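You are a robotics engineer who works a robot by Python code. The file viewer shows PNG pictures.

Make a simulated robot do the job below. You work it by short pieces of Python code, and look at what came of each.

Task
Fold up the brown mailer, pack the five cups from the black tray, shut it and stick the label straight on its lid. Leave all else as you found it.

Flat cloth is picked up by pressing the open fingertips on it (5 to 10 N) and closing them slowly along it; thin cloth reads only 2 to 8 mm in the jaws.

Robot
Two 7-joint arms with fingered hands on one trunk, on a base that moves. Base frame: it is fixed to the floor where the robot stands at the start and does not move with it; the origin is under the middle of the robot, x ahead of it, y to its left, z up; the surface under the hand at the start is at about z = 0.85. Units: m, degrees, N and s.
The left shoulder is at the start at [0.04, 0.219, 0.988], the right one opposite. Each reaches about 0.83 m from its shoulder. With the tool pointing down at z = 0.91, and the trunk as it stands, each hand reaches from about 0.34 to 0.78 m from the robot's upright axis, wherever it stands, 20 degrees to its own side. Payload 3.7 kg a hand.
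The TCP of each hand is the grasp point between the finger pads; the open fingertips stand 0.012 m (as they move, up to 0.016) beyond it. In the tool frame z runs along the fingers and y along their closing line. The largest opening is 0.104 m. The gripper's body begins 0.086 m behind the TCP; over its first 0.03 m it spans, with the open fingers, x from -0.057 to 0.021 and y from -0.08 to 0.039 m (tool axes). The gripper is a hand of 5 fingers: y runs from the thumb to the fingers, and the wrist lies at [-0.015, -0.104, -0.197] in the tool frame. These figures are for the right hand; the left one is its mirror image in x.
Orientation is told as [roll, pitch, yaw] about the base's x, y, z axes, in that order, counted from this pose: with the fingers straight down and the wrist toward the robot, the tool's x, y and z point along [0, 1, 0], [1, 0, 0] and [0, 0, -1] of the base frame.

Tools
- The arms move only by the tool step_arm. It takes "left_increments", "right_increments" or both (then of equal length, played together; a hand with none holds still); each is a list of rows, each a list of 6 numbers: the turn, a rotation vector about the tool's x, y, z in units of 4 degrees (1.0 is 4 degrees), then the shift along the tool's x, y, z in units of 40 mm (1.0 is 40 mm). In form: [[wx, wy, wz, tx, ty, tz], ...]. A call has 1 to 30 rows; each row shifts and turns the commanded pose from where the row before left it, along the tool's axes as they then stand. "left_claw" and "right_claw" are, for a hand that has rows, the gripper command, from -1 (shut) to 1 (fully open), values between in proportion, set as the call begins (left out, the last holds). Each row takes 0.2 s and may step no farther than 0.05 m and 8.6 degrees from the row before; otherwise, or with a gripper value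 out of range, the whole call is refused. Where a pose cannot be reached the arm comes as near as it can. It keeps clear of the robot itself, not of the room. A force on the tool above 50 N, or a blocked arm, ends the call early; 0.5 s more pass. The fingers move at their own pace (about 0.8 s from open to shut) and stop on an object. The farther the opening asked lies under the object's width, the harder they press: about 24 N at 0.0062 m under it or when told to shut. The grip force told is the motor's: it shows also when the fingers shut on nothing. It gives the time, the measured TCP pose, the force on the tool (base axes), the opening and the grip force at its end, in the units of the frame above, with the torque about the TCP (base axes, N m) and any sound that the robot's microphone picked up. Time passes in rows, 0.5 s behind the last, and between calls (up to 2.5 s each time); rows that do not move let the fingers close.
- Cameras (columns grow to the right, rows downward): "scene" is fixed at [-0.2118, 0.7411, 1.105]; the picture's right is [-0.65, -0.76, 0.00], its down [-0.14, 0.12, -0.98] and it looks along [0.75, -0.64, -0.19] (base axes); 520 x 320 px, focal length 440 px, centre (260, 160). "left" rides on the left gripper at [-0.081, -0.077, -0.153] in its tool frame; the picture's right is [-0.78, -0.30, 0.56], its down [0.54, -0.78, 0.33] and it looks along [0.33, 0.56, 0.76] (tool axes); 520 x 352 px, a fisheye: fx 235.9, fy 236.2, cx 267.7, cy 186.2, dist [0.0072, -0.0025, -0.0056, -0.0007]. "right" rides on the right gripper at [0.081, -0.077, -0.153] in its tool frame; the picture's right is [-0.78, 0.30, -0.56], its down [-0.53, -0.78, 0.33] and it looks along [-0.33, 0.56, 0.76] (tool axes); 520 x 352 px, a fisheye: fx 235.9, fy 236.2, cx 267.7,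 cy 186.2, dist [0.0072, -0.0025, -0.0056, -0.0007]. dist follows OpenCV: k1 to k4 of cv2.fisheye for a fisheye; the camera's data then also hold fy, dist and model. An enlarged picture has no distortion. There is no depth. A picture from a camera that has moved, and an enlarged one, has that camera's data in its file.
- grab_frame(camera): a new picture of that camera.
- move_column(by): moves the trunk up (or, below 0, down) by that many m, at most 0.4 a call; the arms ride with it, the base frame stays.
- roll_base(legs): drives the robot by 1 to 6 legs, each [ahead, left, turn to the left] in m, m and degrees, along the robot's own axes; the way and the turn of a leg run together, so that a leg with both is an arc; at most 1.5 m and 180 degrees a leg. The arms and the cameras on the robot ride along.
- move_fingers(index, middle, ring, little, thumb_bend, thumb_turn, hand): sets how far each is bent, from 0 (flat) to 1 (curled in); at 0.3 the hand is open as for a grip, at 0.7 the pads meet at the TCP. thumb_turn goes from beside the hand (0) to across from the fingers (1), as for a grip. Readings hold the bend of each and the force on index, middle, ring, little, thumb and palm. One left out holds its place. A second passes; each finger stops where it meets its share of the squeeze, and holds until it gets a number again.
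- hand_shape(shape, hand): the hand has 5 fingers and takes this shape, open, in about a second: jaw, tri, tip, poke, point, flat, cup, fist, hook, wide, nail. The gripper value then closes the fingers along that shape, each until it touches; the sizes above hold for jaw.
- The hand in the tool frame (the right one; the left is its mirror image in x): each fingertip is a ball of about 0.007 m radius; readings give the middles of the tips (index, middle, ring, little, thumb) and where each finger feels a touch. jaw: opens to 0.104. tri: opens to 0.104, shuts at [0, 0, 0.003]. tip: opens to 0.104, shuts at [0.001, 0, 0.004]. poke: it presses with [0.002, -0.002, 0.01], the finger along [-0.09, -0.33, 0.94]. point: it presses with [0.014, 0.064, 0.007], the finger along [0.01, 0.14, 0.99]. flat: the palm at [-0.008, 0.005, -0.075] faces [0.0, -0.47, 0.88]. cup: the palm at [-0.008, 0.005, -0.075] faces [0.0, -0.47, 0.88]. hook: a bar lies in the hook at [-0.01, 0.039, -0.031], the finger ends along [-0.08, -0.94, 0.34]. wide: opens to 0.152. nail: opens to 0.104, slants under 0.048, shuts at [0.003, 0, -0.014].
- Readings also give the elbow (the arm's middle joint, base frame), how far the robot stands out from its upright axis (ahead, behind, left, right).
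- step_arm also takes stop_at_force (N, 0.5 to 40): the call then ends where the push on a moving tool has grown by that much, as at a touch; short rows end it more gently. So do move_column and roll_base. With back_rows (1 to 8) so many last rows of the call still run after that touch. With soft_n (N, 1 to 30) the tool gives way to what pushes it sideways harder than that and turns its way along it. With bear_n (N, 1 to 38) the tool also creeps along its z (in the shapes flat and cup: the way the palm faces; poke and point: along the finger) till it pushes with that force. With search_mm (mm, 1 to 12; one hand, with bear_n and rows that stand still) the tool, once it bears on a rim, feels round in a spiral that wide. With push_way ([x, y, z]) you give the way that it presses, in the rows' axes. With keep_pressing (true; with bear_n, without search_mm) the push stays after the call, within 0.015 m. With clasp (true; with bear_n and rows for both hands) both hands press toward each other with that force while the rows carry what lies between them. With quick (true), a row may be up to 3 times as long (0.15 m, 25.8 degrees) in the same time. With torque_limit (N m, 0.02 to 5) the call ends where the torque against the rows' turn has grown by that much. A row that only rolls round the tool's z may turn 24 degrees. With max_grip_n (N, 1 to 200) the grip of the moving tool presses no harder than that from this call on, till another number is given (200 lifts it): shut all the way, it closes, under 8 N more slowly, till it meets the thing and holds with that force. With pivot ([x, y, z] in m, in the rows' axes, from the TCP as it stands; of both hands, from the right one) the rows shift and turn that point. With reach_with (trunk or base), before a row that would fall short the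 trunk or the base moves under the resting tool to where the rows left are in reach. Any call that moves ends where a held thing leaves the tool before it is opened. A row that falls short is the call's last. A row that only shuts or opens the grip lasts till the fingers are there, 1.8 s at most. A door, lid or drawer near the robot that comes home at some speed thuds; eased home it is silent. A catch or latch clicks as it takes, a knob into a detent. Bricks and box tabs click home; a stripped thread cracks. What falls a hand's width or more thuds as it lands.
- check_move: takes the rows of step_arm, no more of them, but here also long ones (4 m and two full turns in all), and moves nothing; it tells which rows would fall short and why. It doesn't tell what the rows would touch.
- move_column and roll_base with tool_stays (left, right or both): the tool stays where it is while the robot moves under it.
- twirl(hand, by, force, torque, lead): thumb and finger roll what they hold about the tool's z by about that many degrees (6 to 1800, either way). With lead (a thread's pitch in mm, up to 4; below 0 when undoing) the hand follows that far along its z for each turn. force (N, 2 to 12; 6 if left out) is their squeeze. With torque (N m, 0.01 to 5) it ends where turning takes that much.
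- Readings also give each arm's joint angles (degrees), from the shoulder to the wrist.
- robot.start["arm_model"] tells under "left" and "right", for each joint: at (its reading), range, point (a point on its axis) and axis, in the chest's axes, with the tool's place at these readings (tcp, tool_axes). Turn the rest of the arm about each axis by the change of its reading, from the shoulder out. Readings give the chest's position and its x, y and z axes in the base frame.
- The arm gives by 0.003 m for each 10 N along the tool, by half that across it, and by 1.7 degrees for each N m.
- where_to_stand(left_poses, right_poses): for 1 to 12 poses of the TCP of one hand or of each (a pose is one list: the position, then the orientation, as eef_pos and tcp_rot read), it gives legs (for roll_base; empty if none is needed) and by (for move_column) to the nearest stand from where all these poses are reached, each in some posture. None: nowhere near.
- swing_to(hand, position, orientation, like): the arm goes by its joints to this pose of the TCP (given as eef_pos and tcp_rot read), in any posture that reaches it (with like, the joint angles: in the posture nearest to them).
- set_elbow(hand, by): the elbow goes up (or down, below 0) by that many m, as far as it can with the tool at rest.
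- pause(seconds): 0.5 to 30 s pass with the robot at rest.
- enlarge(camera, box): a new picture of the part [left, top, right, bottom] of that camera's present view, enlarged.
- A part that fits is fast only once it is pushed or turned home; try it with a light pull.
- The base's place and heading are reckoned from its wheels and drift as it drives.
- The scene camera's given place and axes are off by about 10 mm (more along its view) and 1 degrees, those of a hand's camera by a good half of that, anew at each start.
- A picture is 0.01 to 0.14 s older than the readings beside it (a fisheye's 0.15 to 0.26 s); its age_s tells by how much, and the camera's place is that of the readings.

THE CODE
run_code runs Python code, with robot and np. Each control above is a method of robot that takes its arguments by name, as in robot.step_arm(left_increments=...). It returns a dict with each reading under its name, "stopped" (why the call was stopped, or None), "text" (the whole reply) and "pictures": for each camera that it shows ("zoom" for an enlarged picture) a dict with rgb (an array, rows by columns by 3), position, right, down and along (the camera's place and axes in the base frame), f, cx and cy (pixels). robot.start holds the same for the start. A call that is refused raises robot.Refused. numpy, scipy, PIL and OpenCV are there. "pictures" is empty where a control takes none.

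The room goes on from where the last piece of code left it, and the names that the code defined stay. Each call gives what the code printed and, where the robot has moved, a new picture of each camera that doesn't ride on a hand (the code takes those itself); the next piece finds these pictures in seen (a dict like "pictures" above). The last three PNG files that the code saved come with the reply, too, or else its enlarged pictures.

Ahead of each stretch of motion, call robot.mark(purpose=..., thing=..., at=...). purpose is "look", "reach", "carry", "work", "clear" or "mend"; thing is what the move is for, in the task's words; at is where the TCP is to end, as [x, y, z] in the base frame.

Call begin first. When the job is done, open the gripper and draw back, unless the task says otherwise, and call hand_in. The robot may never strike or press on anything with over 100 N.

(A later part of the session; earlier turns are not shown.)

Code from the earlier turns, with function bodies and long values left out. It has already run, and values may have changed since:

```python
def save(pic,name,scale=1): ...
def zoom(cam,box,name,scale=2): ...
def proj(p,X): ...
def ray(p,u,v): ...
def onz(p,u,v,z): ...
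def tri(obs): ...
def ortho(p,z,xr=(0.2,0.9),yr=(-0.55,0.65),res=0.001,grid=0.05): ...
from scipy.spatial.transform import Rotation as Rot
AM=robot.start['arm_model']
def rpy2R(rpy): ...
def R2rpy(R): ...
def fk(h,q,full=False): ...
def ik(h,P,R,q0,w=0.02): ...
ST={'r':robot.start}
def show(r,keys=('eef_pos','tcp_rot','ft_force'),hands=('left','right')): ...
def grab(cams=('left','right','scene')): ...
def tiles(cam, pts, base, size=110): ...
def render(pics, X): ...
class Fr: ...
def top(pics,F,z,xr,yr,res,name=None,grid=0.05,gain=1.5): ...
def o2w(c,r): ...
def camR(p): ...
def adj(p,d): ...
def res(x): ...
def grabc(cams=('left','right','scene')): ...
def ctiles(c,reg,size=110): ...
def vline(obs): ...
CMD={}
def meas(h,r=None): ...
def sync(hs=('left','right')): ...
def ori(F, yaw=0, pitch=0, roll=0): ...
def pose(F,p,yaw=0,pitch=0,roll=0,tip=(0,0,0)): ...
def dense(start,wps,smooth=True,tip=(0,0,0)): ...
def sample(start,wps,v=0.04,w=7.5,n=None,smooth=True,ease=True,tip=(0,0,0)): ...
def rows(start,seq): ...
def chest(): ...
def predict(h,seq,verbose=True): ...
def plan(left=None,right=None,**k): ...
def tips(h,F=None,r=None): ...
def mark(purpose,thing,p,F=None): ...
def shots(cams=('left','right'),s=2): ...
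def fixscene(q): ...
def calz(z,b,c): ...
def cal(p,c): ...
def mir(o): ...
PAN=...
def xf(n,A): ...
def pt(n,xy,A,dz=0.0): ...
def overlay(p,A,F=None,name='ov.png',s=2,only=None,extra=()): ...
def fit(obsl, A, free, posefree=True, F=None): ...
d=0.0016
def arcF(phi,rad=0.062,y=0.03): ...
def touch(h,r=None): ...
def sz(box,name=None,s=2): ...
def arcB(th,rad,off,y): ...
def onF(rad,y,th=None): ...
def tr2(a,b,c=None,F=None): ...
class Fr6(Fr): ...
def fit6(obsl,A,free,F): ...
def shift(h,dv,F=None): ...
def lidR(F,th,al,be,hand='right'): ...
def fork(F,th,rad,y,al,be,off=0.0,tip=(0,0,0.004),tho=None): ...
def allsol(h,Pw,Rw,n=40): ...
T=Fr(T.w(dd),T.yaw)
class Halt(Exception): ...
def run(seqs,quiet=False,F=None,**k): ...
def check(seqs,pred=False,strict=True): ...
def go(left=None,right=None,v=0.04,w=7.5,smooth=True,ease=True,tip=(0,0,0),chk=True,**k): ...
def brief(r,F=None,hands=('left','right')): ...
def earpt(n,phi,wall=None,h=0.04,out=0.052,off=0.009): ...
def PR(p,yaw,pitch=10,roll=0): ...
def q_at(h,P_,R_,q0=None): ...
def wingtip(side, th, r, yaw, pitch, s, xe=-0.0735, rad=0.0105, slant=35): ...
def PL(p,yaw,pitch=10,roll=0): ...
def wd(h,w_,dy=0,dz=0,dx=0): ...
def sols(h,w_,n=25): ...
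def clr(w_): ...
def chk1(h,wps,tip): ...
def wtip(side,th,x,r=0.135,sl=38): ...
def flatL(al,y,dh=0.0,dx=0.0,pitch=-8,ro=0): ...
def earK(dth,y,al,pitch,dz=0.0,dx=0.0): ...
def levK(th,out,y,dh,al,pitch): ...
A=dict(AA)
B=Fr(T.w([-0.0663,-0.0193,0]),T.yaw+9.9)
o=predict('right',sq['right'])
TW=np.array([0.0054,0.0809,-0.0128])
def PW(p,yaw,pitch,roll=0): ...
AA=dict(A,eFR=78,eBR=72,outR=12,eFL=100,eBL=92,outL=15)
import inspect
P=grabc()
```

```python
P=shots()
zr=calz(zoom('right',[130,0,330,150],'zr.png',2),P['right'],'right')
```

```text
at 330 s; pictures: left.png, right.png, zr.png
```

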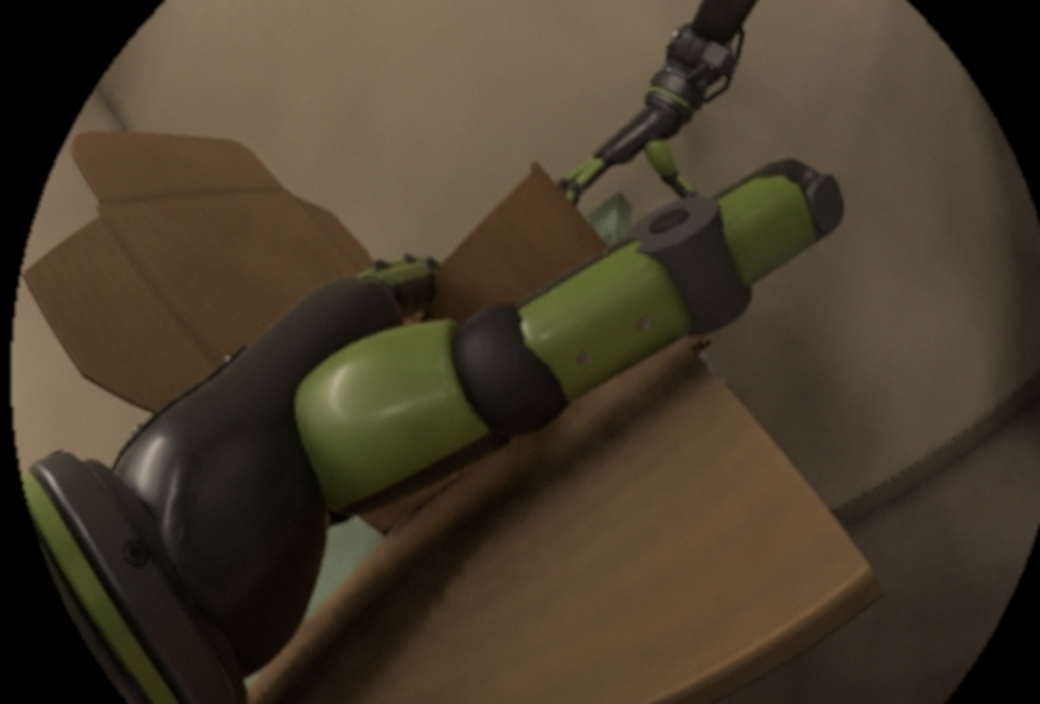

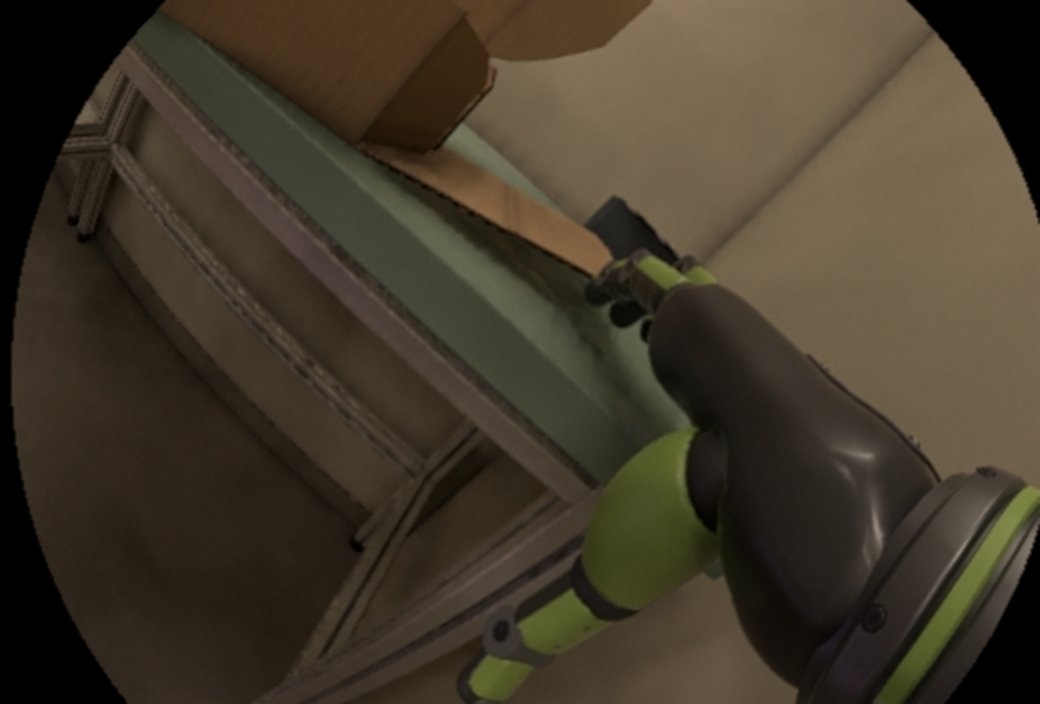

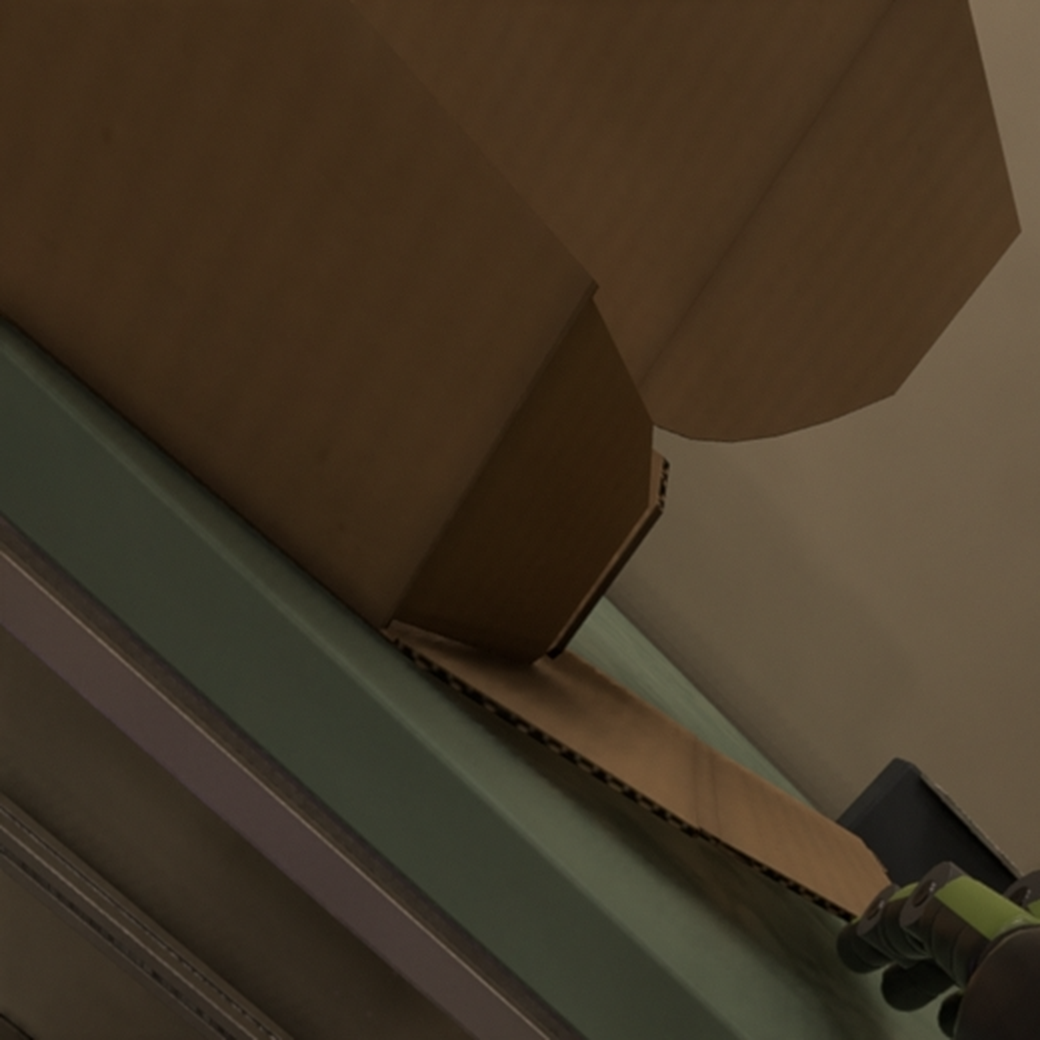

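```python
L=P['left']
obs=[(zr,(386,627),'front',(-0.0772,-0.1187),-d),(zr,(596,286),'front',(-0.151,-0.1187),-d),
(zr,(535,660),'eFR',(-0.084,-0.1915),-d),(zr,(652,428),'eFR',(-0.1455,-0.167),-d),(zr,(648,503),'eFR',(-0.133,-0.1915),-d),
(zr,(662,508),'eBR',(0.133,-0.1915),0),(zr,(668,460),'eBR',(0.1455,-0.167),0),
(zr,(895,393),'dustR',(0.217,-0.1755),0),(zr,(1020,232),'dustR',(0.273,-0.1755),0),(zr,(705,836),'outR',(-0.0765,-0.1955),0),
(L,(535,163),'front',(-0.151,-0.1187),0),(L,(100,205),'lid',(0.3025,0.106),d),(L,(283,188),'lid',(0.3025,-0.106),d),
(L,(22,275),'dustL',(0.273,0.1755),0),(L,(83,374),'dustL',(0.217,0.1755),0),(L,(388,533),'base',(0.0785,0.1212),0),(L,(703,345),'base',(-0.0785,0.1212),0)]
G,AA=fit(obs,A,['front','back','lid','eFR','eBR','outR'])
overlay(zr,AA,F=G,name='ov.png'); overlay(L,AA,F=G,name='ov2.png')
```

```text
origin in T [-0.0647 -0.0128  0.    ] yaw in T 15.53 {'front': 86.5, 'back': 85.7, 'lid': 4.1, 'eFR': 72.2, 'eBR': 69.7, 'outR': 11.5} res [ 5.4  4.   1.4  1.2  0.2  2.   2.9  5.   3.7  5.  17.   4.4  7.6  1.7  2.9  6.8 11.5]
at 330 s; pictures: ov.png, ov2.png
```

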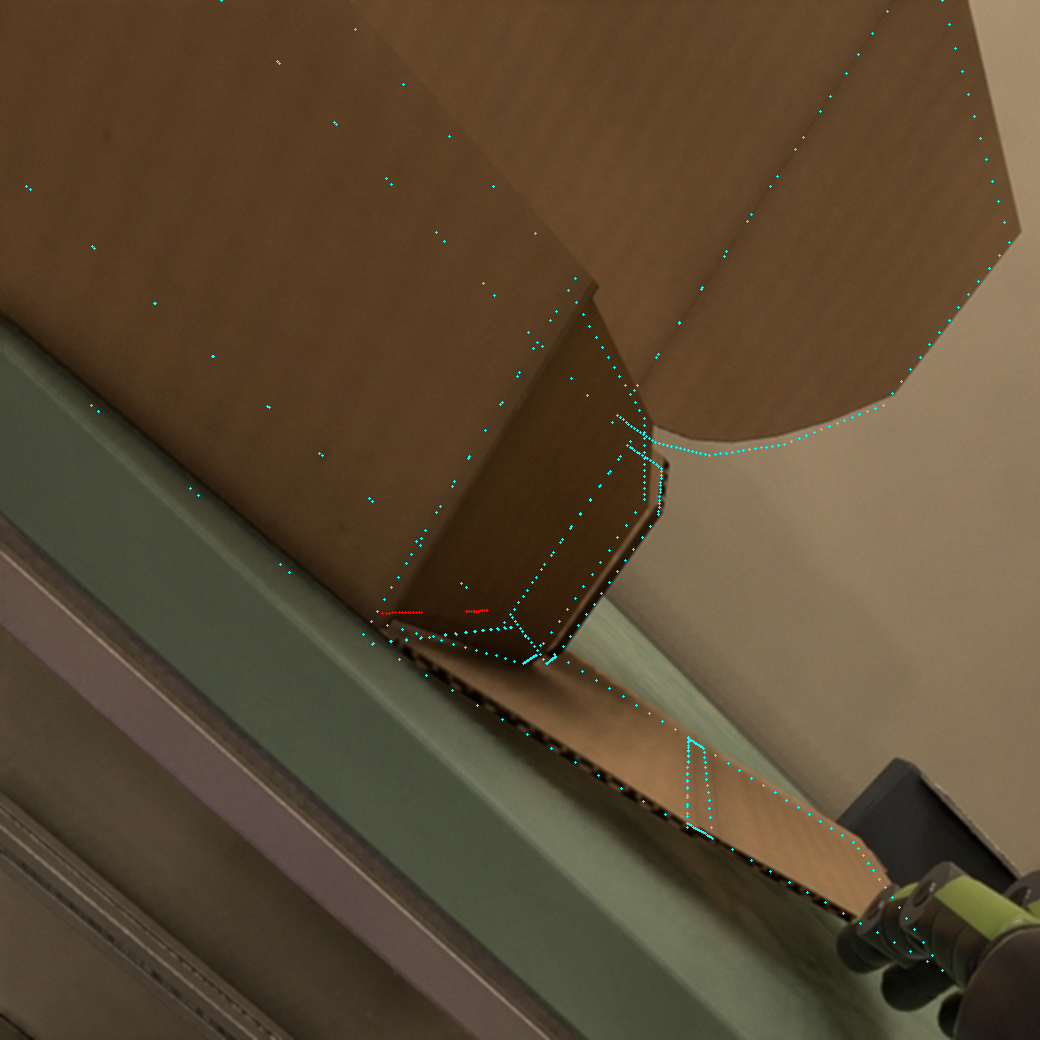

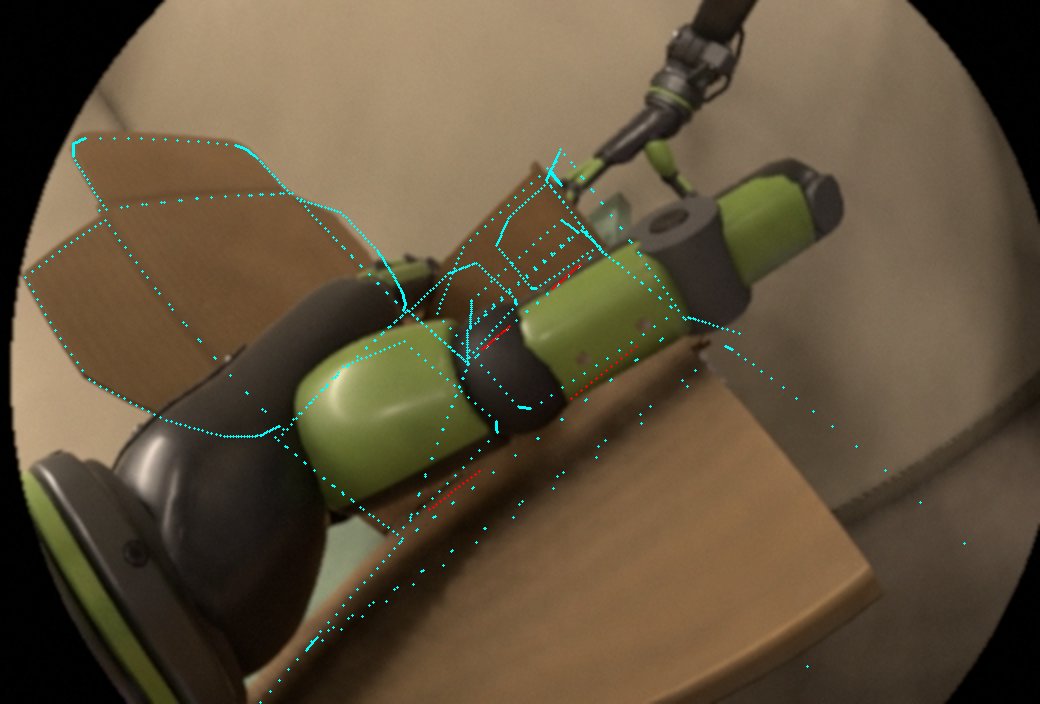

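```python
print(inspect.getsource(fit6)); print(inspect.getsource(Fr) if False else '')
o=fit6(obs,A,['front','back','lid','eFR','eBR','outR'])
print(o)
```

```text
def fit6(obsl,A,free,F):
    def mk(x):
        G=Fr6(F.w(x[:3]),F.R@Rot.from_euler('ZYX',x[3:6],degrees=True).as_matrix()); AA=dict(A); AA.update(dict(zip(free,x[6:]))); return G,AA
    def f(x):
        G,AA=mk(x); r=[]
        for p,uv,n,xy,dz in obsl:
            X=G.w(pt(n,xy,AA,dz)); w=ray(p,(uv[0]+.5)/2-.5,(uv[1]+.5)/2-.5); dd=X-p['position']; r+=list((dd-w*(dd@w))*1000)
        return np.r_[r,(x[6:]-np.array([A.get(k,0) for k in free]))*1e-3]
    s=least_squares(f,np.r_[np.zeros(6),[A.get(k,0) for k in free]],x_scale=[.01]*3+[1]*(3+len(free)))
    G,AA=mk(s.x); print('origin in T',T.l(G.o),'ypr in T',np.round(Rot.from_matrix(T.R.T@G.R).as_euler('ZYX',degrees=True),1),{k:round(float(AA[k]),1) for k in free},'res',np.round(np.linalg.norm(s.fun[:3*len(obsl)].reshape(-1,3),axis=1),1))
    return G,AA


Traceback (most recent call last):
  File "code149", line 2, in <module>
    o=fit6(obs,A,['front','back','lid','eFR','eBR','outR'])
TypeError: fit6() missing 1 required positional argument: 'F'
at 330 s; pictures: none, as the robot has not moved
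```

```python
G6,AA=fit6(obs,A,['front','back','lid','eFR','eBR','outR'],B)
overlay(zr,AA,F=G6,name='ov.png'); overlay(L,AA,F=G6,name='ov2.png')
print(tips('right',T), tips('left',T))
```

```text
origin in T [-0.0641 -0.0152  0.0028] ypr in T [15.1 -1.4 -1. ] {'front': 90.1, 'back': 88.9, 'lid': -3.7, 'eFR': 73.7, 'eBR': 70.4, 'outR': 8.8} res [ 2.3  2.9  2.2  2.1  0.7  0.2  1.3  3.5  3.8  2.4 14.4  2.3  1.2  1.4  2.   3.7 11.2]
[[-0.0698 -0.2713  0.0205]
 [-0.0629 -0.2874  0.0215]
 [-0.0619 -0.3047  0.0248]
 [-0.0729 -0.325   0.0416]
 [-0.2031 -0.3154 -0.066 ]] [[-0.0947  0.0401  0.0633]
 [-0.0749  0.0319  0.0761]
 [-0.0545  0.0433  0.0758]
 [-0.0415  0.0702  0.0796]
 [-0.2119  0.1531  0.0378]]
at 330 s; pictures: ov.png, ov2.png
```

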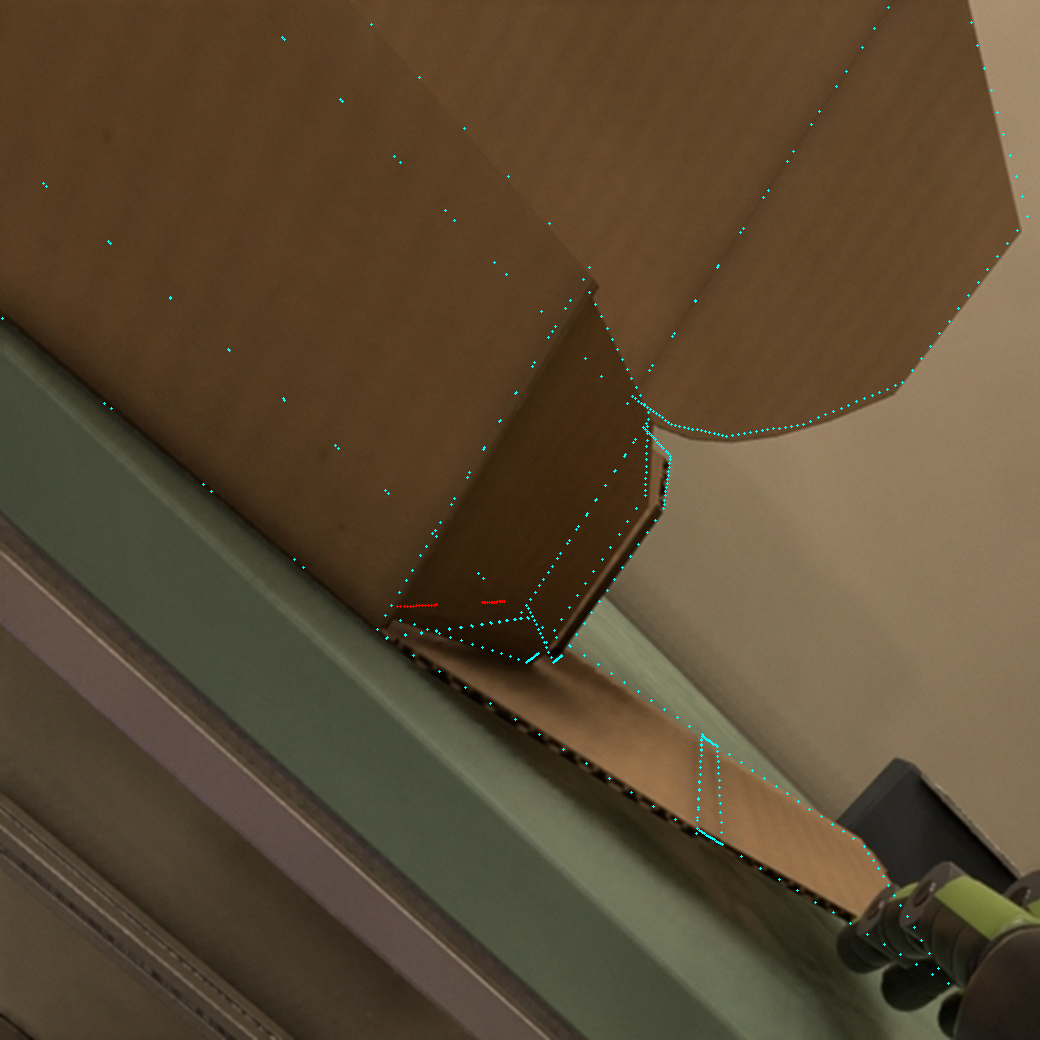

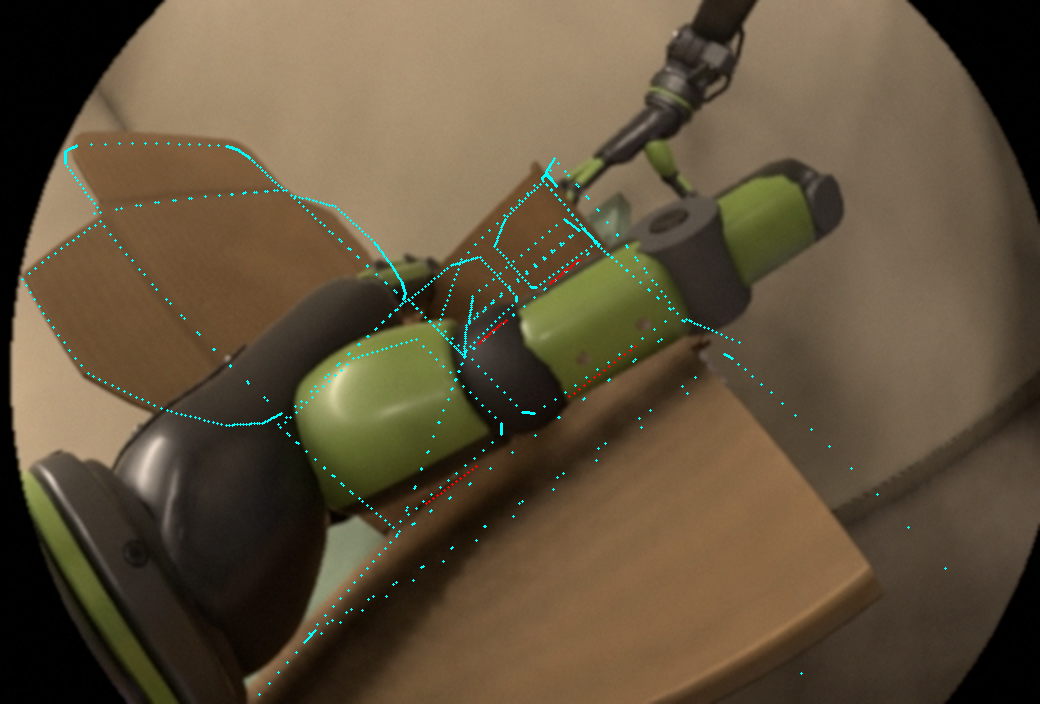

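```python
obs[10]=(L,(535,163),'front',(-0.151,0.1187),0)
G6,AA=fit6(obs,A,['front','back','lid','eFR','eBR','outR'],B)
G,AA2=fit(obs,A,['front','back','lid','eFR','eBR','outR'])
zl=calz(zoom('left',[190,50,380,240],'zl.png',2),P['left'],'left')
overlay(zl,AA,F=G6,name='ov2.png')
```

```text
origin in T [-0.0603 -0.0141  0.0024] ypr in T [15.6 -1.9 -0.8] {'front': 91.2, 'back': 88.0, 'lid': -1.7, 'eFR': 74.5, 'eBR': 71.0, 'outR': 9.5} res [ 2.2  1.1  0.9  1.1  2.   0.1  0.9  2.3  2.8  2.8  4.2  1.4  1.3  0.5  1.   2.8 10.9]
origin in T [-0.0613 -0.0121  0.    ] yaw in T 15.71 {'front': 88.5, 'back': 86.0, 'lid': 5.0, 'eFR': 73.0, 'eBR': 70.1, 'outR': 11.0} res [ 4.   2.9  0.7  1.9  2.6  2.5  3.3  5.6  4.1  5.1  4.3  4.5  7.6  1.7  3.2  6.7 11.5]
at 330 s; pictures: zl.png, ov2.png
```

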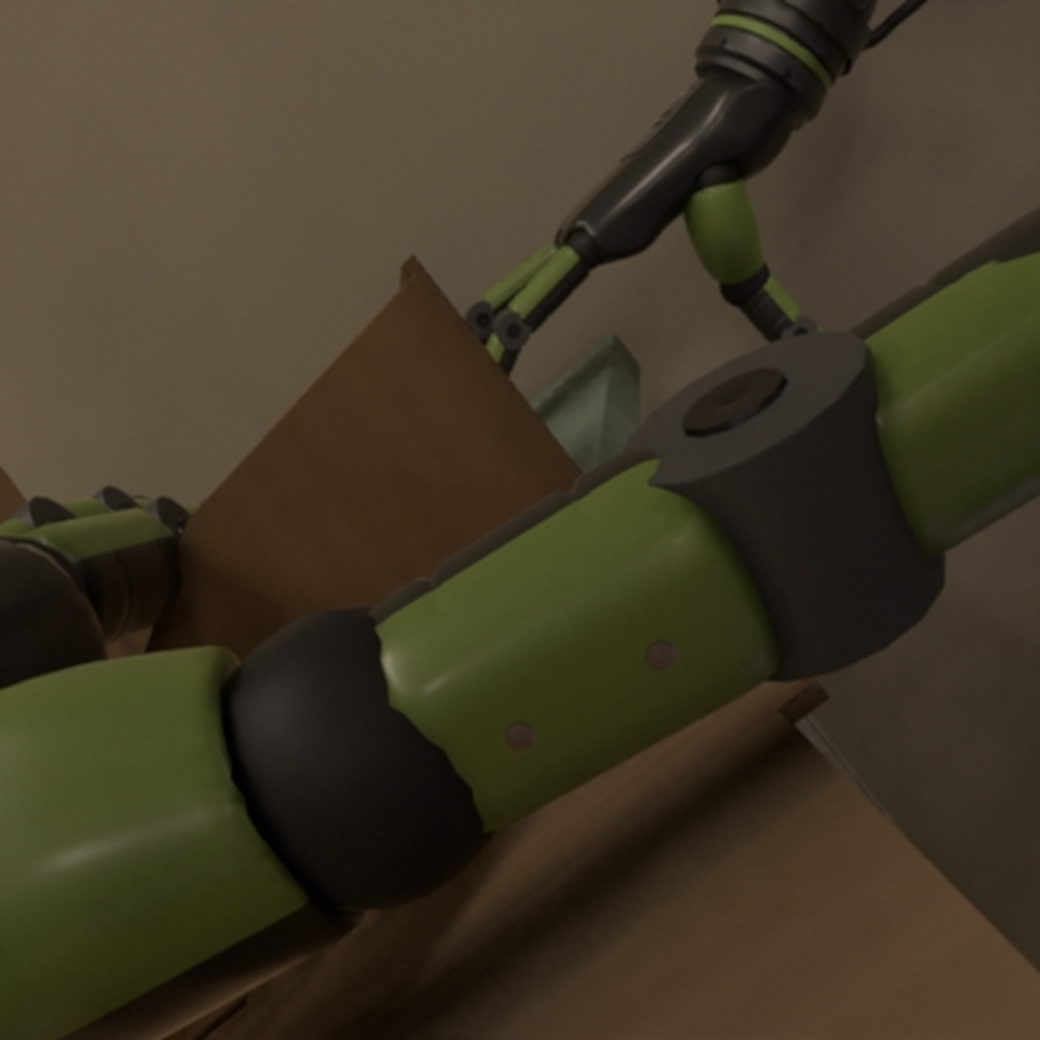

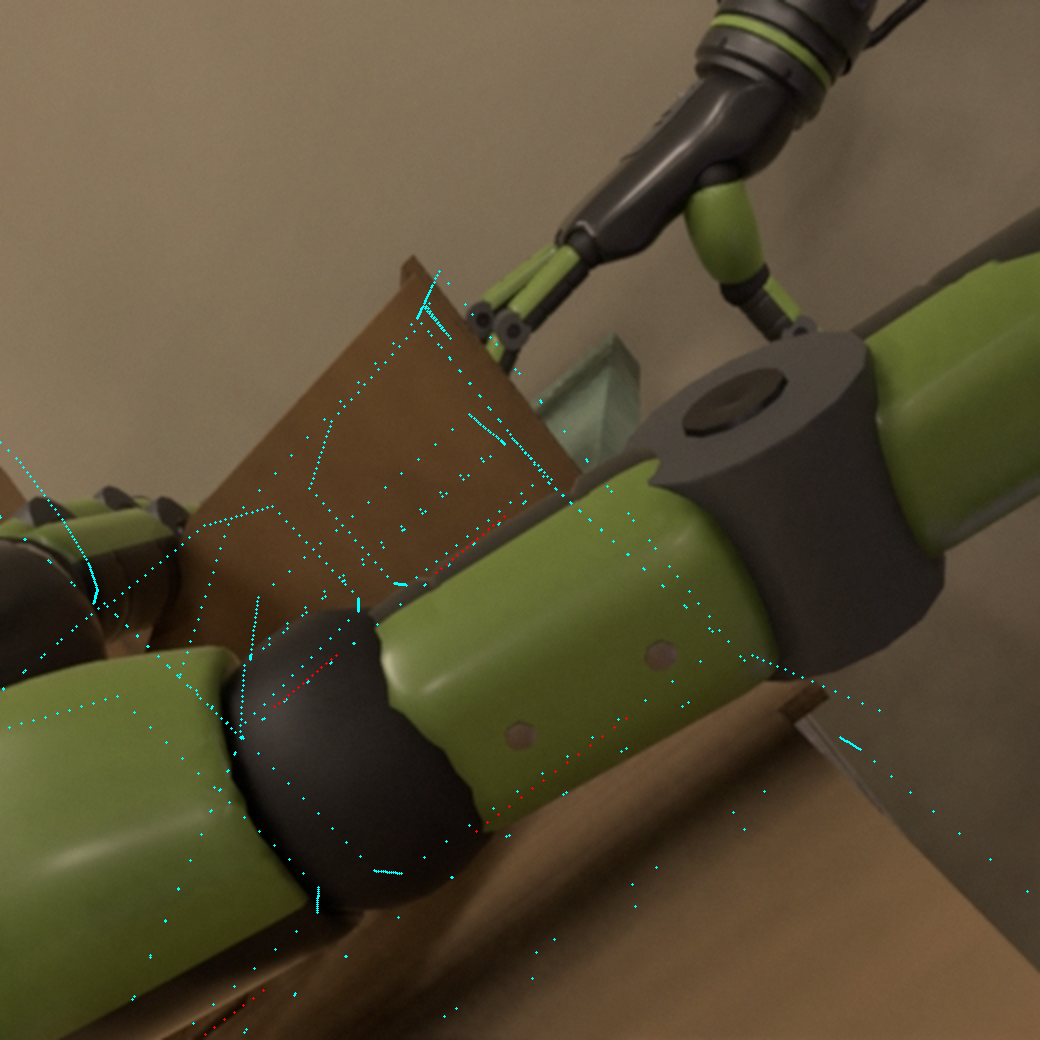

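```python
obs2=obs[:-1]+[(zl,(828,697),'outL',(-0.0785,0.1955),0)]
A['outL']=30
G6,AA=fit6(obs2,A,['front','back','lid','eFR','eBR','outR','outL'],B)
G,AA2=fit(obs2,A,['front','back','lid','eFR','eBR','outR','outL'])
B=G; A.update(AA2)
r=robot.pause(seconds=0.5); brief(r,B)
print(touch('left'),touch('right')); print(tips('left')); print(tips('right'))
print('cmd-meas',B.l(CMD['left'][0])-B.l(meas('left')[0]))
P=grabc(); overlay(P['left'],A,name='ov2.png')
```

```text
origin in T [-0.0593 -0.014   0.004 ] ypr in T [15.6 -1.1 -0.4] {'front': 91.2, 'back': 88.2, 'lid': -0.8, 'eFR': 75.0, 'eBR': 71.7, 'outR': 8.4, 'outL': 14.9} res [0.5 0.9 1.4 0.1 1.2 0.3 0.8 1.3 1.4 2.5 0.3 1.5 2.2 0.2 1.  2.3 1.4]
origin in T [-0.0595 -0.0124  0.    ] yaw in T 15.77 {'front': 88.1, 'back': 86.1, 'lid': 5.2, 'eFR': 73.8, 'eBR': 71.0, 'outR': 10.9, 'outL': 16.2} res [3.3 2.6 0.5 1.7 2.2 2.7 3.5 5.8 4.3 4.5 3.4 5.  7.8 2.2 3.6 6.6 1.5]
t 330.1 stopped: None
  left tcp [ 0.0001  0.1199 -0.0038] ypr [-99.9 -36.5   4.4] F [ 2.4  1.2 11.3] ff [8.0, 0.1, 0.1, 2.4, 0.0, 0.0] open 0.1496 err [1.6 0.3 7.3] elbow [-0.222  0.576  0.139]
  right tcp [-0.1422 -0.2538 -0.0342] ypr [ -0.  -31.9  -3.7] F [ 0.5  0.4 -0.1] ff [0.3, 0.0, 0.1, 0.0, 0.0, 0.0] open 0.152 err [-3.3 -0.4  0.3] elbow [-0.508 -0.156  0.184]
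[[-0.0177, 0.1102, 0.0655], None, None, [0.0488, 0.1069, 0.0743], None] None
[[-0.0197  0.0599  0.0631]
 [-0.0029  0.0466  0.076 ]
 [ 0.0198  0.0521  0.0758]
 [ 0.0483  0.0751  0.0801]
 [-0.1016  0.2006  0.0375]]
[[-0.0803 -0.2464  0.0206]
 [-0.078  -0.2638  0.0216]
 [-0.0818 -0.2807  0.0249]
 [-0.0979 -0.2973  0.0417]
 [-0.2206 -0.2526 -0.0659]]
cmd-meas [-0.0016 -0.0003 -0.0073]
at 330 s; pictures: scene, ov2.png
```

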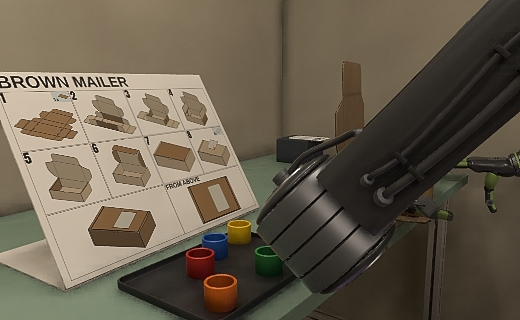

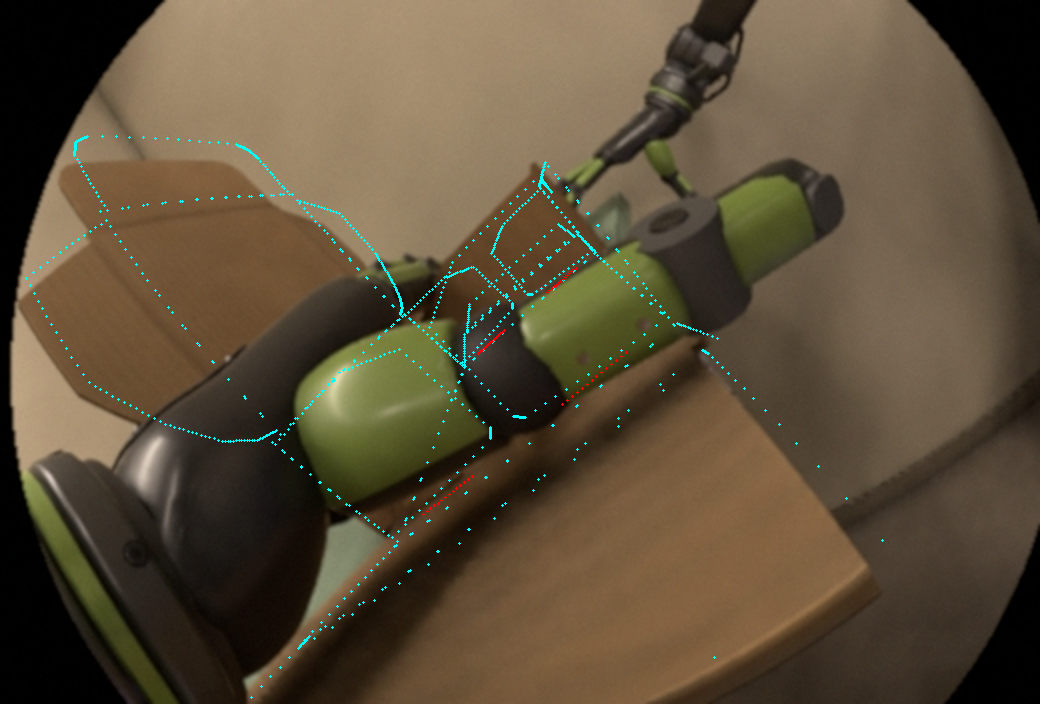

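```python
def rollpath(F):
    W=[]
    for th,yaw,pit in [(20,5,-32),(35,15,-30),(50,35,-26),(65,55,-20),(80,70,-15),(90,75,-12)]:
        x=np.interp(th,[10,35,65,90],[-0.06,-0.05,-0.025,-0.012])
        W.append(pose(F,wtip(-1,th,x),yaw,pit,0,tip=TW))
    for (y,z,pit) in [(-0.099,0.132,-10),(-0.061,0.0845,-5)]:
        W.append(pose(F,(-0.012,y,z),85,pit,0,tip=(0.006,0.038,0.004)))
    W.append(pose(F,(-0.015,-0.118,0.03),90,0,0))
    return W
for F in [B,Fr(T.w([-0.03,-0.015,0]),T.yaw+8),Fr(T.w([-0.02,-0.015,0]),T.yaw+2)]:
    sq=plan(right=rollpath(F))
    o=predict('right',sq['right'])
    for i in range(0,len(o),3): print(np.round(o[i][0]),np.round(o[i][3],3),np.round(o[i][4],3))
    print(robot.check_move(right_increments=rows(CMD['right'],sq['right'])[:30])['text'])
print([ (j['range']) for j in robot.start['arm_model']['right']['joints']] if 'joints' in robot.start['arm_model']['right'] else robot.start['arm_model']['right'])
```

```text
right n 17 max err 0.0615 18.6 q end [ 170.  135. -147.   98.   85. -104. -105.] elbow [-0.4016 -0.1584  0.1546] wrist [-0.1317 -0.2389  0.237 ] min y elbow/wrist -0.214 -0.425
[ 147.  134. -144.   64.  137.  -55. -101.] [-0.481 -0.171  0.187] [-0.29  -0.367  0.081]
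[ 159.  122. -147.   54.  128.  -79.  -97.] [-0.418 -0.205  0.22 ] [-0.224 -0.417  0.157]
[ 170.  119. -147.   57.  113.  -93.  -96.] [-0.386 -0.209  0.226] [-0.173 -0.411  0.216]
[ 170.  117. -147.   69.  109.  -98.  -98.] [-0.383 -0.214  0.237] [-0.138 -0.372  0.271]
[ 170.  118. -147.   89.  108. -101.  -94.] [-0.384 -0.212  0.232] [-0.114 -0.29   0.317]
[ 170.  134. -147.   99.   88. -104. -101.] [-0.4   -0.163  0.16 ] [-0.13  -0.236  0.248]
right hand would fall short: row 6, 7, 8, 9, 10, 11, 12, 13, 14, 15, 16, 17 (row 6: joint 1, 3 at its end (1 is at the shoulder); short by 0.013 m and 7.0 degrees; another posture of the arm reaches the last pose; with reach_with the robot looks for a place from which the rows are in reach)
right fingertips at the last pose, as now bent (base frame): [[0.297, -0.112, 0.891], [0.311, -0.103, 0.89], [0.327, -0.096, 0.894], [0.345, -0.092, 0.915], [0.378, -0.257, 0.892]]
right n 17 max err 0.0620 18.4 q end [ 170.  135. -147.   97.   85. -100.  -99.] elbow [-0.4014 -0.1592  0.1553] wrist [-0.1315 -0.2434  0.2342] min y elbow/wrist -0.214 -0.420
[ 143.  135. -142.   71.  137.  -48.  -96.] [-0.498 -0.167  0.191] [-0.294 -0.352  0.089]
[ 144.  120. -145.   63.  138.  -68.  -96.] [-0.449 -0.212  0.243] [-0.238 -0.4    0.164]
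[ 170.  119. -147.   57.  113.  -91.  -93.] [-0.386 -0.209  0.226] [-0.174 -0.412  0.216]
[ 170.  117. -147.   69.  109.  -96.  -94.] [-0.383 -0.214  0.236] [-0.139 -0.373  0.27 ]
[ 170.  118. -147.   89.  107.  -98.  -89.] [-0.385 -0.211  0.231] [-0.115 -0.291  0.315]
[ 170.  134. -147.   98.   88.  -99.  -96.] [-0.4   -0.164  0.16 ] [-0.13  -0.241  0.245]
right hand would fall short: row 7, 8, 9, 10, 11, 12, 13, 14, 15, 16 (row 7: joint 1, 3 at its end (1 is at the shoulder); short by 0.014 m and 7.0 degrees; another posture of the arm reaches the last pose; with reach_with the robot looks for a place from which the rows are in reach)
right fingertips at the last pose, as now bent (base frame): [[0.321, -0.108, 0.891], [0.336, -0.101, 0.89], [0.352, -0.096, 0.893], [0.371, -0.095, 0.914], [0.381, -0.263, 0.892]]
right n 17 max err 0.0562 16.6 q end [ 170.  136. -147.   97.   85.  -98.  -94.] elbow [-0.4017 -0.1579  0.154 ] wrist [-0.1319 -0.2433  0.2319] min y elbow/wrist -0.222 -0.410
[ 139.  140. -140.   76.  136.  -45.  -98.] [-0.521 -0.151  0.185] [-0.316 -0.334  0.081]
[ 133.  127. -137.   76.  138.  -56.  -91.] [-0.499 -0.196  0.238] [-0.276 -0.369  0.158]
[ 153.  115. -147.   61.  130.  -80.  -94.] [-0.418 -0.221  0.253] [-0.197 -0.408  0.206]
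[ 170.  117. -147.   67.  110.  -95.  -91.] [-0.384 -0.213  0.235] [-0.144 -0.381  0.261]
[ 170.  119. -147.   88.  107.  -96.  -85.] [-0.385 -0.211  0.229] [-0.116 -0.295  0.31 ]
[ 170.  134. -147.   98.   88.  -98.  -91.] [-0.401 -0.162  0.159] [-0.131 -0.24   0.243]
right hand would fall short: row 9, 10, 11, 12, 13, 14, 15, 16 (row 9: joint 1, 3 at its end (1 is at the shoulder); short by 0.014 m and 7.0 degrees; another posture of the arm reaches the last pose; with reach_with the robot looks for a place from which the rows are in reach)
right fingertips at the last pose, as now bent (base frame): [[0.326, -0.105, 0.891], [0.342, -0.099, 0.89], [0.359, -0.096, 0.893], [0.378, -0.097, 0.914], [0.371, -0.265, 0.892]]
{'at': [89.61, 36.44, -35.99, 89.62, 57.04, -115.28, 31.23], 'range': [[-66.0, 170.0], [-23.0, 147.0], [-147.0, 147.0], [2.0, 144.0], [-164.0, 164.0], [-115.0, 115.0], [-172.0, 172.0]], 'point': [[0.0381, -0.15, 0.0008], [0.0381, -0.2185, 0.0008], [0.1146, -0.275, 0.0005], [0.3003, -0.3975, 0.0158], [0.3499, -0.3654, 0.0913], [0.4212, -0.272, 0.252], [0.4545, -0.272, 0.2081]], 'axis': [[0.0, -1.0, 0.0006], [-0.0048, -0.0006, -1.0], [0.8044, -0.594, -0.0035], [-0.4778, -0.6505, 0.5904], [0.3582, 0.4693, 0.8071], [0.4131, -0.8549, 0.3138], [0.6041, -0.0007, -0.7969]], 'slides': [False, False, False, False, False, False, False], 'tcp': [0.5262, -0.2572, 0.055], 'tool_axes': [[0.0001, 1.0, -0.0007], [1.0, -0.0001, 0.0028], [0.0028, -0.0007, -1.0]]}
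at 331 s; pictures: scene
```

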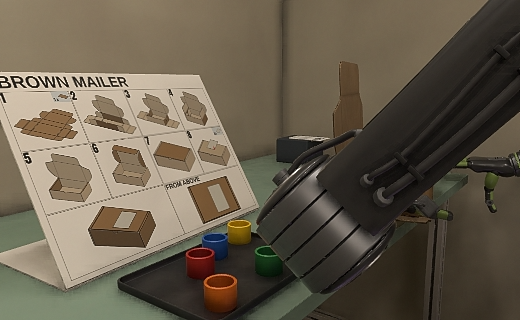

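```python
c,Rc=chest()
q=np.array(ST['r']['right_joint angles']); pts=fk('right',q,True)[2]@Rc.T+c
print(np.round(T.l(pts),3))
q=np.array(ST['r']['left_joint angles']); pts=fk('left',q,True)[2]@Rc.T+c
print(np.round(T.l(pts),3))
```

```text
[[-0.402  0.141  0.373]
 [-0.397  0.073  0.373]
 [-0.436  0.006  0.317]
 [-0.511 -0.157  0.185]
 [-0.457 -0.225  0.144]
 [-0.315 -0.349  0.078]
 [-0.265 -0.337  0.059]]
[[-0.423  0.442  0.373]
 [-0.427  0.51   0.373]
 [-0.368  0.535  0.303]
 [-0.223  0.576  0.139]
 [-0.18   0.493  0.115]
 [-0.116  0.306  0.094]
 [-0.107  0.254  0.079]]
at 331 s; pictures: none, as the robot has not moved
```

```python
def _rod(a,t):
    K=np.array([[0,-a[2],a[1]],[a[2],0,-a[0]],[-a[1],a[0],0]]); return np.eye(3)+np.sin(t)*K+(1-np.cos(t))*K@K
AMn={h:(np.array([np.array(a)/np.linalg.norm(a) for a in AM[h]['axis']]),np.array(AM[h]['point']),np.array(AM[h]['at']),np.array(AM[h]['tcp']),np.array(AM[h]['tool_axes']).T,np.array(AM[h]['range'])) for h in AM}
def fkJ(h,q):
    ax,pp,at,tcp,TA,_=AMn[h]; R=np.eye(3); t=np.zeros(3); pts=np.zeros((7,3)); axs=np.zeros((7,3))
    for i in range(7):
        pts[i]=R@pp[i]+t; axs[i]=R@ax[i]; Ri=_rod(ax[i],np.radians(q[i]-at[i])); t=R@(pp[i]-Ri@pp[i])+t; R=R@Ri
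    P=R@tcp+t
    return P,R@TA,pts,np.vstack([np.cross(axs,P-pts).T,0.2*axs.T])
def newton(h,P,R,q,n=30):
    q=q.copy()
    for i in range(n):
        p,r,pts,J=fkJ(h,q); e=np.r_[P-p,0.2*Rot.from_matrix(R@r.T).as_rotvec()]
        if np.linalg.norm(e)<2e-5: break
        dq=J.T@np.linalg.solve(J@J.T+1e-6*np.eye(6),e); m=np.abs(dq).max()
        q+=np.degrees(dq*min(1,0.3/m))
    return q,np.linalg.norm(e),pts,J
wrap=lambda q:(q+180)%360-180
def swivel(h,S,E,W):
    a=(W-S)/np.linalg.norm(W-S); dn=np.array([0,0,-1.]); dn-=a*(dn@a); dn/=np.linalg.norm(dn); o=np.cross(dn,a)*(1 if h=='right' else -1)*-1
    v=E-S; return np.degrees(np.arctan2(v@o,v@dn))
def manifold(h,Pw,Rw,cc=None):
    c,Rc=cc or chest(); P=Rc.T@(Pw-c); R=Rc.T@Rw; rg=AMn[h][5]
    q,e,pts,J=newton(h,P,R,np.array(AM[h]['at'],float),80)
    if e>1e-3 or not 0<wrap(q[3]): return []
    out=[]; nv=None; tot=0; s0=swivel(h,pts[1],pts[3],pts[5])
    for k in range(400):
        n=np.linalg.svd(J)[2][-1]
        if nv is not None and n@nv<0: n=-n
        nv=n; q,e,pts,J=newton(h,P,R,q+n*6,10); s=swivel(h,pts[1],pts[3],pts[5]); tot+=wrap(s-s0); s0=s
        for fs in (0,1):
            for fw in (0,1):
                u=q.copy()
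                if fs: u[0]+=180; u[1]=180-u[1]; u[2]+=180
                if fw: u[4]+=180; u[5]=-u[5]; u[6]+=180
                u=wrap(u)
                if (u>rg[:,0]+2).all() and (u<rg[:,1]-2).all(): out.append((('N' if u[1]<90 else 'F')+('-' if u[5]<0 else '+'),s,u,T.l(Rc@pts[3]+c),T.l(Rc@pts[5]+c)))
        if abs(tot)>360: break
    return out
def ranges(h,Pw,Rw,cc=None,label=''):
    o=manifold(h,Pw,Rw,cc); txt=[]
    for b in sorted(set(x[0] for x in o)):
        s=np.sort([x[1] for x in o if x[0]==b]); g=np.split(s,np.where(np.diff(s)>9)[0]+1)
        txt.append(b+' '+' '.join('[%d,%d]'%(x[0],x[-1]) for x in g))
    print(label,'wrist',np.round(o[0][4],3) if o else None,' | '.join(txt)); return o
q=np.array(ST['r']['right_joint angles']); p,r_,pts,J=fkJ('right',q); print('now swivel',swivel('right',pts[1],pts[3],pts[5]))
u=q.copy(); u[0]+=180; u[1]=180-u[1]; u[2]+=180; print('flip check',np.round(fkJ('right',u)[0]-p,4)); u=q.copy(); u[4]+=180; u[5]=-u[5]; u[6]+=180; print(np.round(fkJ('right',u)[0]-p,4))
o=ranges('right',*CMD['right'],label='now')
F2=Fr(T.w([-0.025,-0.012,0]),T.yaw+5)
for i,w in enumerate(rollpath(F2)): o=ranges('right',*w,label=str(i))
```

```text
now swivel -75.65843255827745
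flip check [ 0.     -0.      0.0001]
[0.     0.0001 0.    ]
now wrist [-0.312 -0.349  0.075] F+ [-165,-163] [-81,-57] | F- [-165,-163] [-81,-57] | N+ [-171,45] [96,105] | N- [-171,-121] [-91,45] [96,105]
0 wrist [-0.306 -0.334  0.089] F+ [-172,-161] [-84,-62] | F- [-172,-161] [-84,-62] | N+ [-168,-166] [-122,47] [99,115] | N- [-168,-166] [-122,-119] [-93,47] [99,115]
1 wrist [-0.285 -0.359  0.137] F+ [-178,-130] [-103,-45] [172,179] | F- [-178,-130] [-100,-45] [172,179] | N+ [-178,-165] [-109,22] [111,147] [172,179] | N- [-178,-165] [-100,22] [111,147] [172,179]
2 wrist [-0.22  -0.404  0.183] F+ [-179,-124] [-75,-47] [176,176] | F- [-179,-139] [-75,-47] [176,176] | N+ [-155,-149] [-115,-2] [115,157] | N- [-155,-149] [-104,-2] [115,157]
3 wrist [-0.135 -0.416  0.23 ] N+ [-130,-25] [122,151] | N- [-112,-25] [122,151]
4 wrist [-0.068 -0.391  0.263] N+ [-130,-45] [127,151] | N- [-118,-45] [127,151]
5 wrist [-0.044 -0.363  0.278] F+ [-173,-143] | F- [-173,-164] | N+ [-124,-45] [121,154] | N- [-121,-45] [121,154]
6 wrist [-0.007 -0.287  0.305] F+ [-178,-117] [168,177] | F- [-178,-165] [-123,-117] [168,177] | N+ [-117,-48] [122,159] | N- [-117,-48] [122,159]
7 wrist [-0.011 -0.233  0.273] F+ [-177,-121] [178,178] | F- [-177,-165] [-129,-121] [178,178] | N+ [-118,-41] [108,157] | N- [-118,-41] [108,157]
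8 wrist [-0.006 -0.234  0.227] N+ [-126,-42] [91,148] | N- [-126,-42] [135,148]
at 331 s; pictures: none, as the robot has not moved
```

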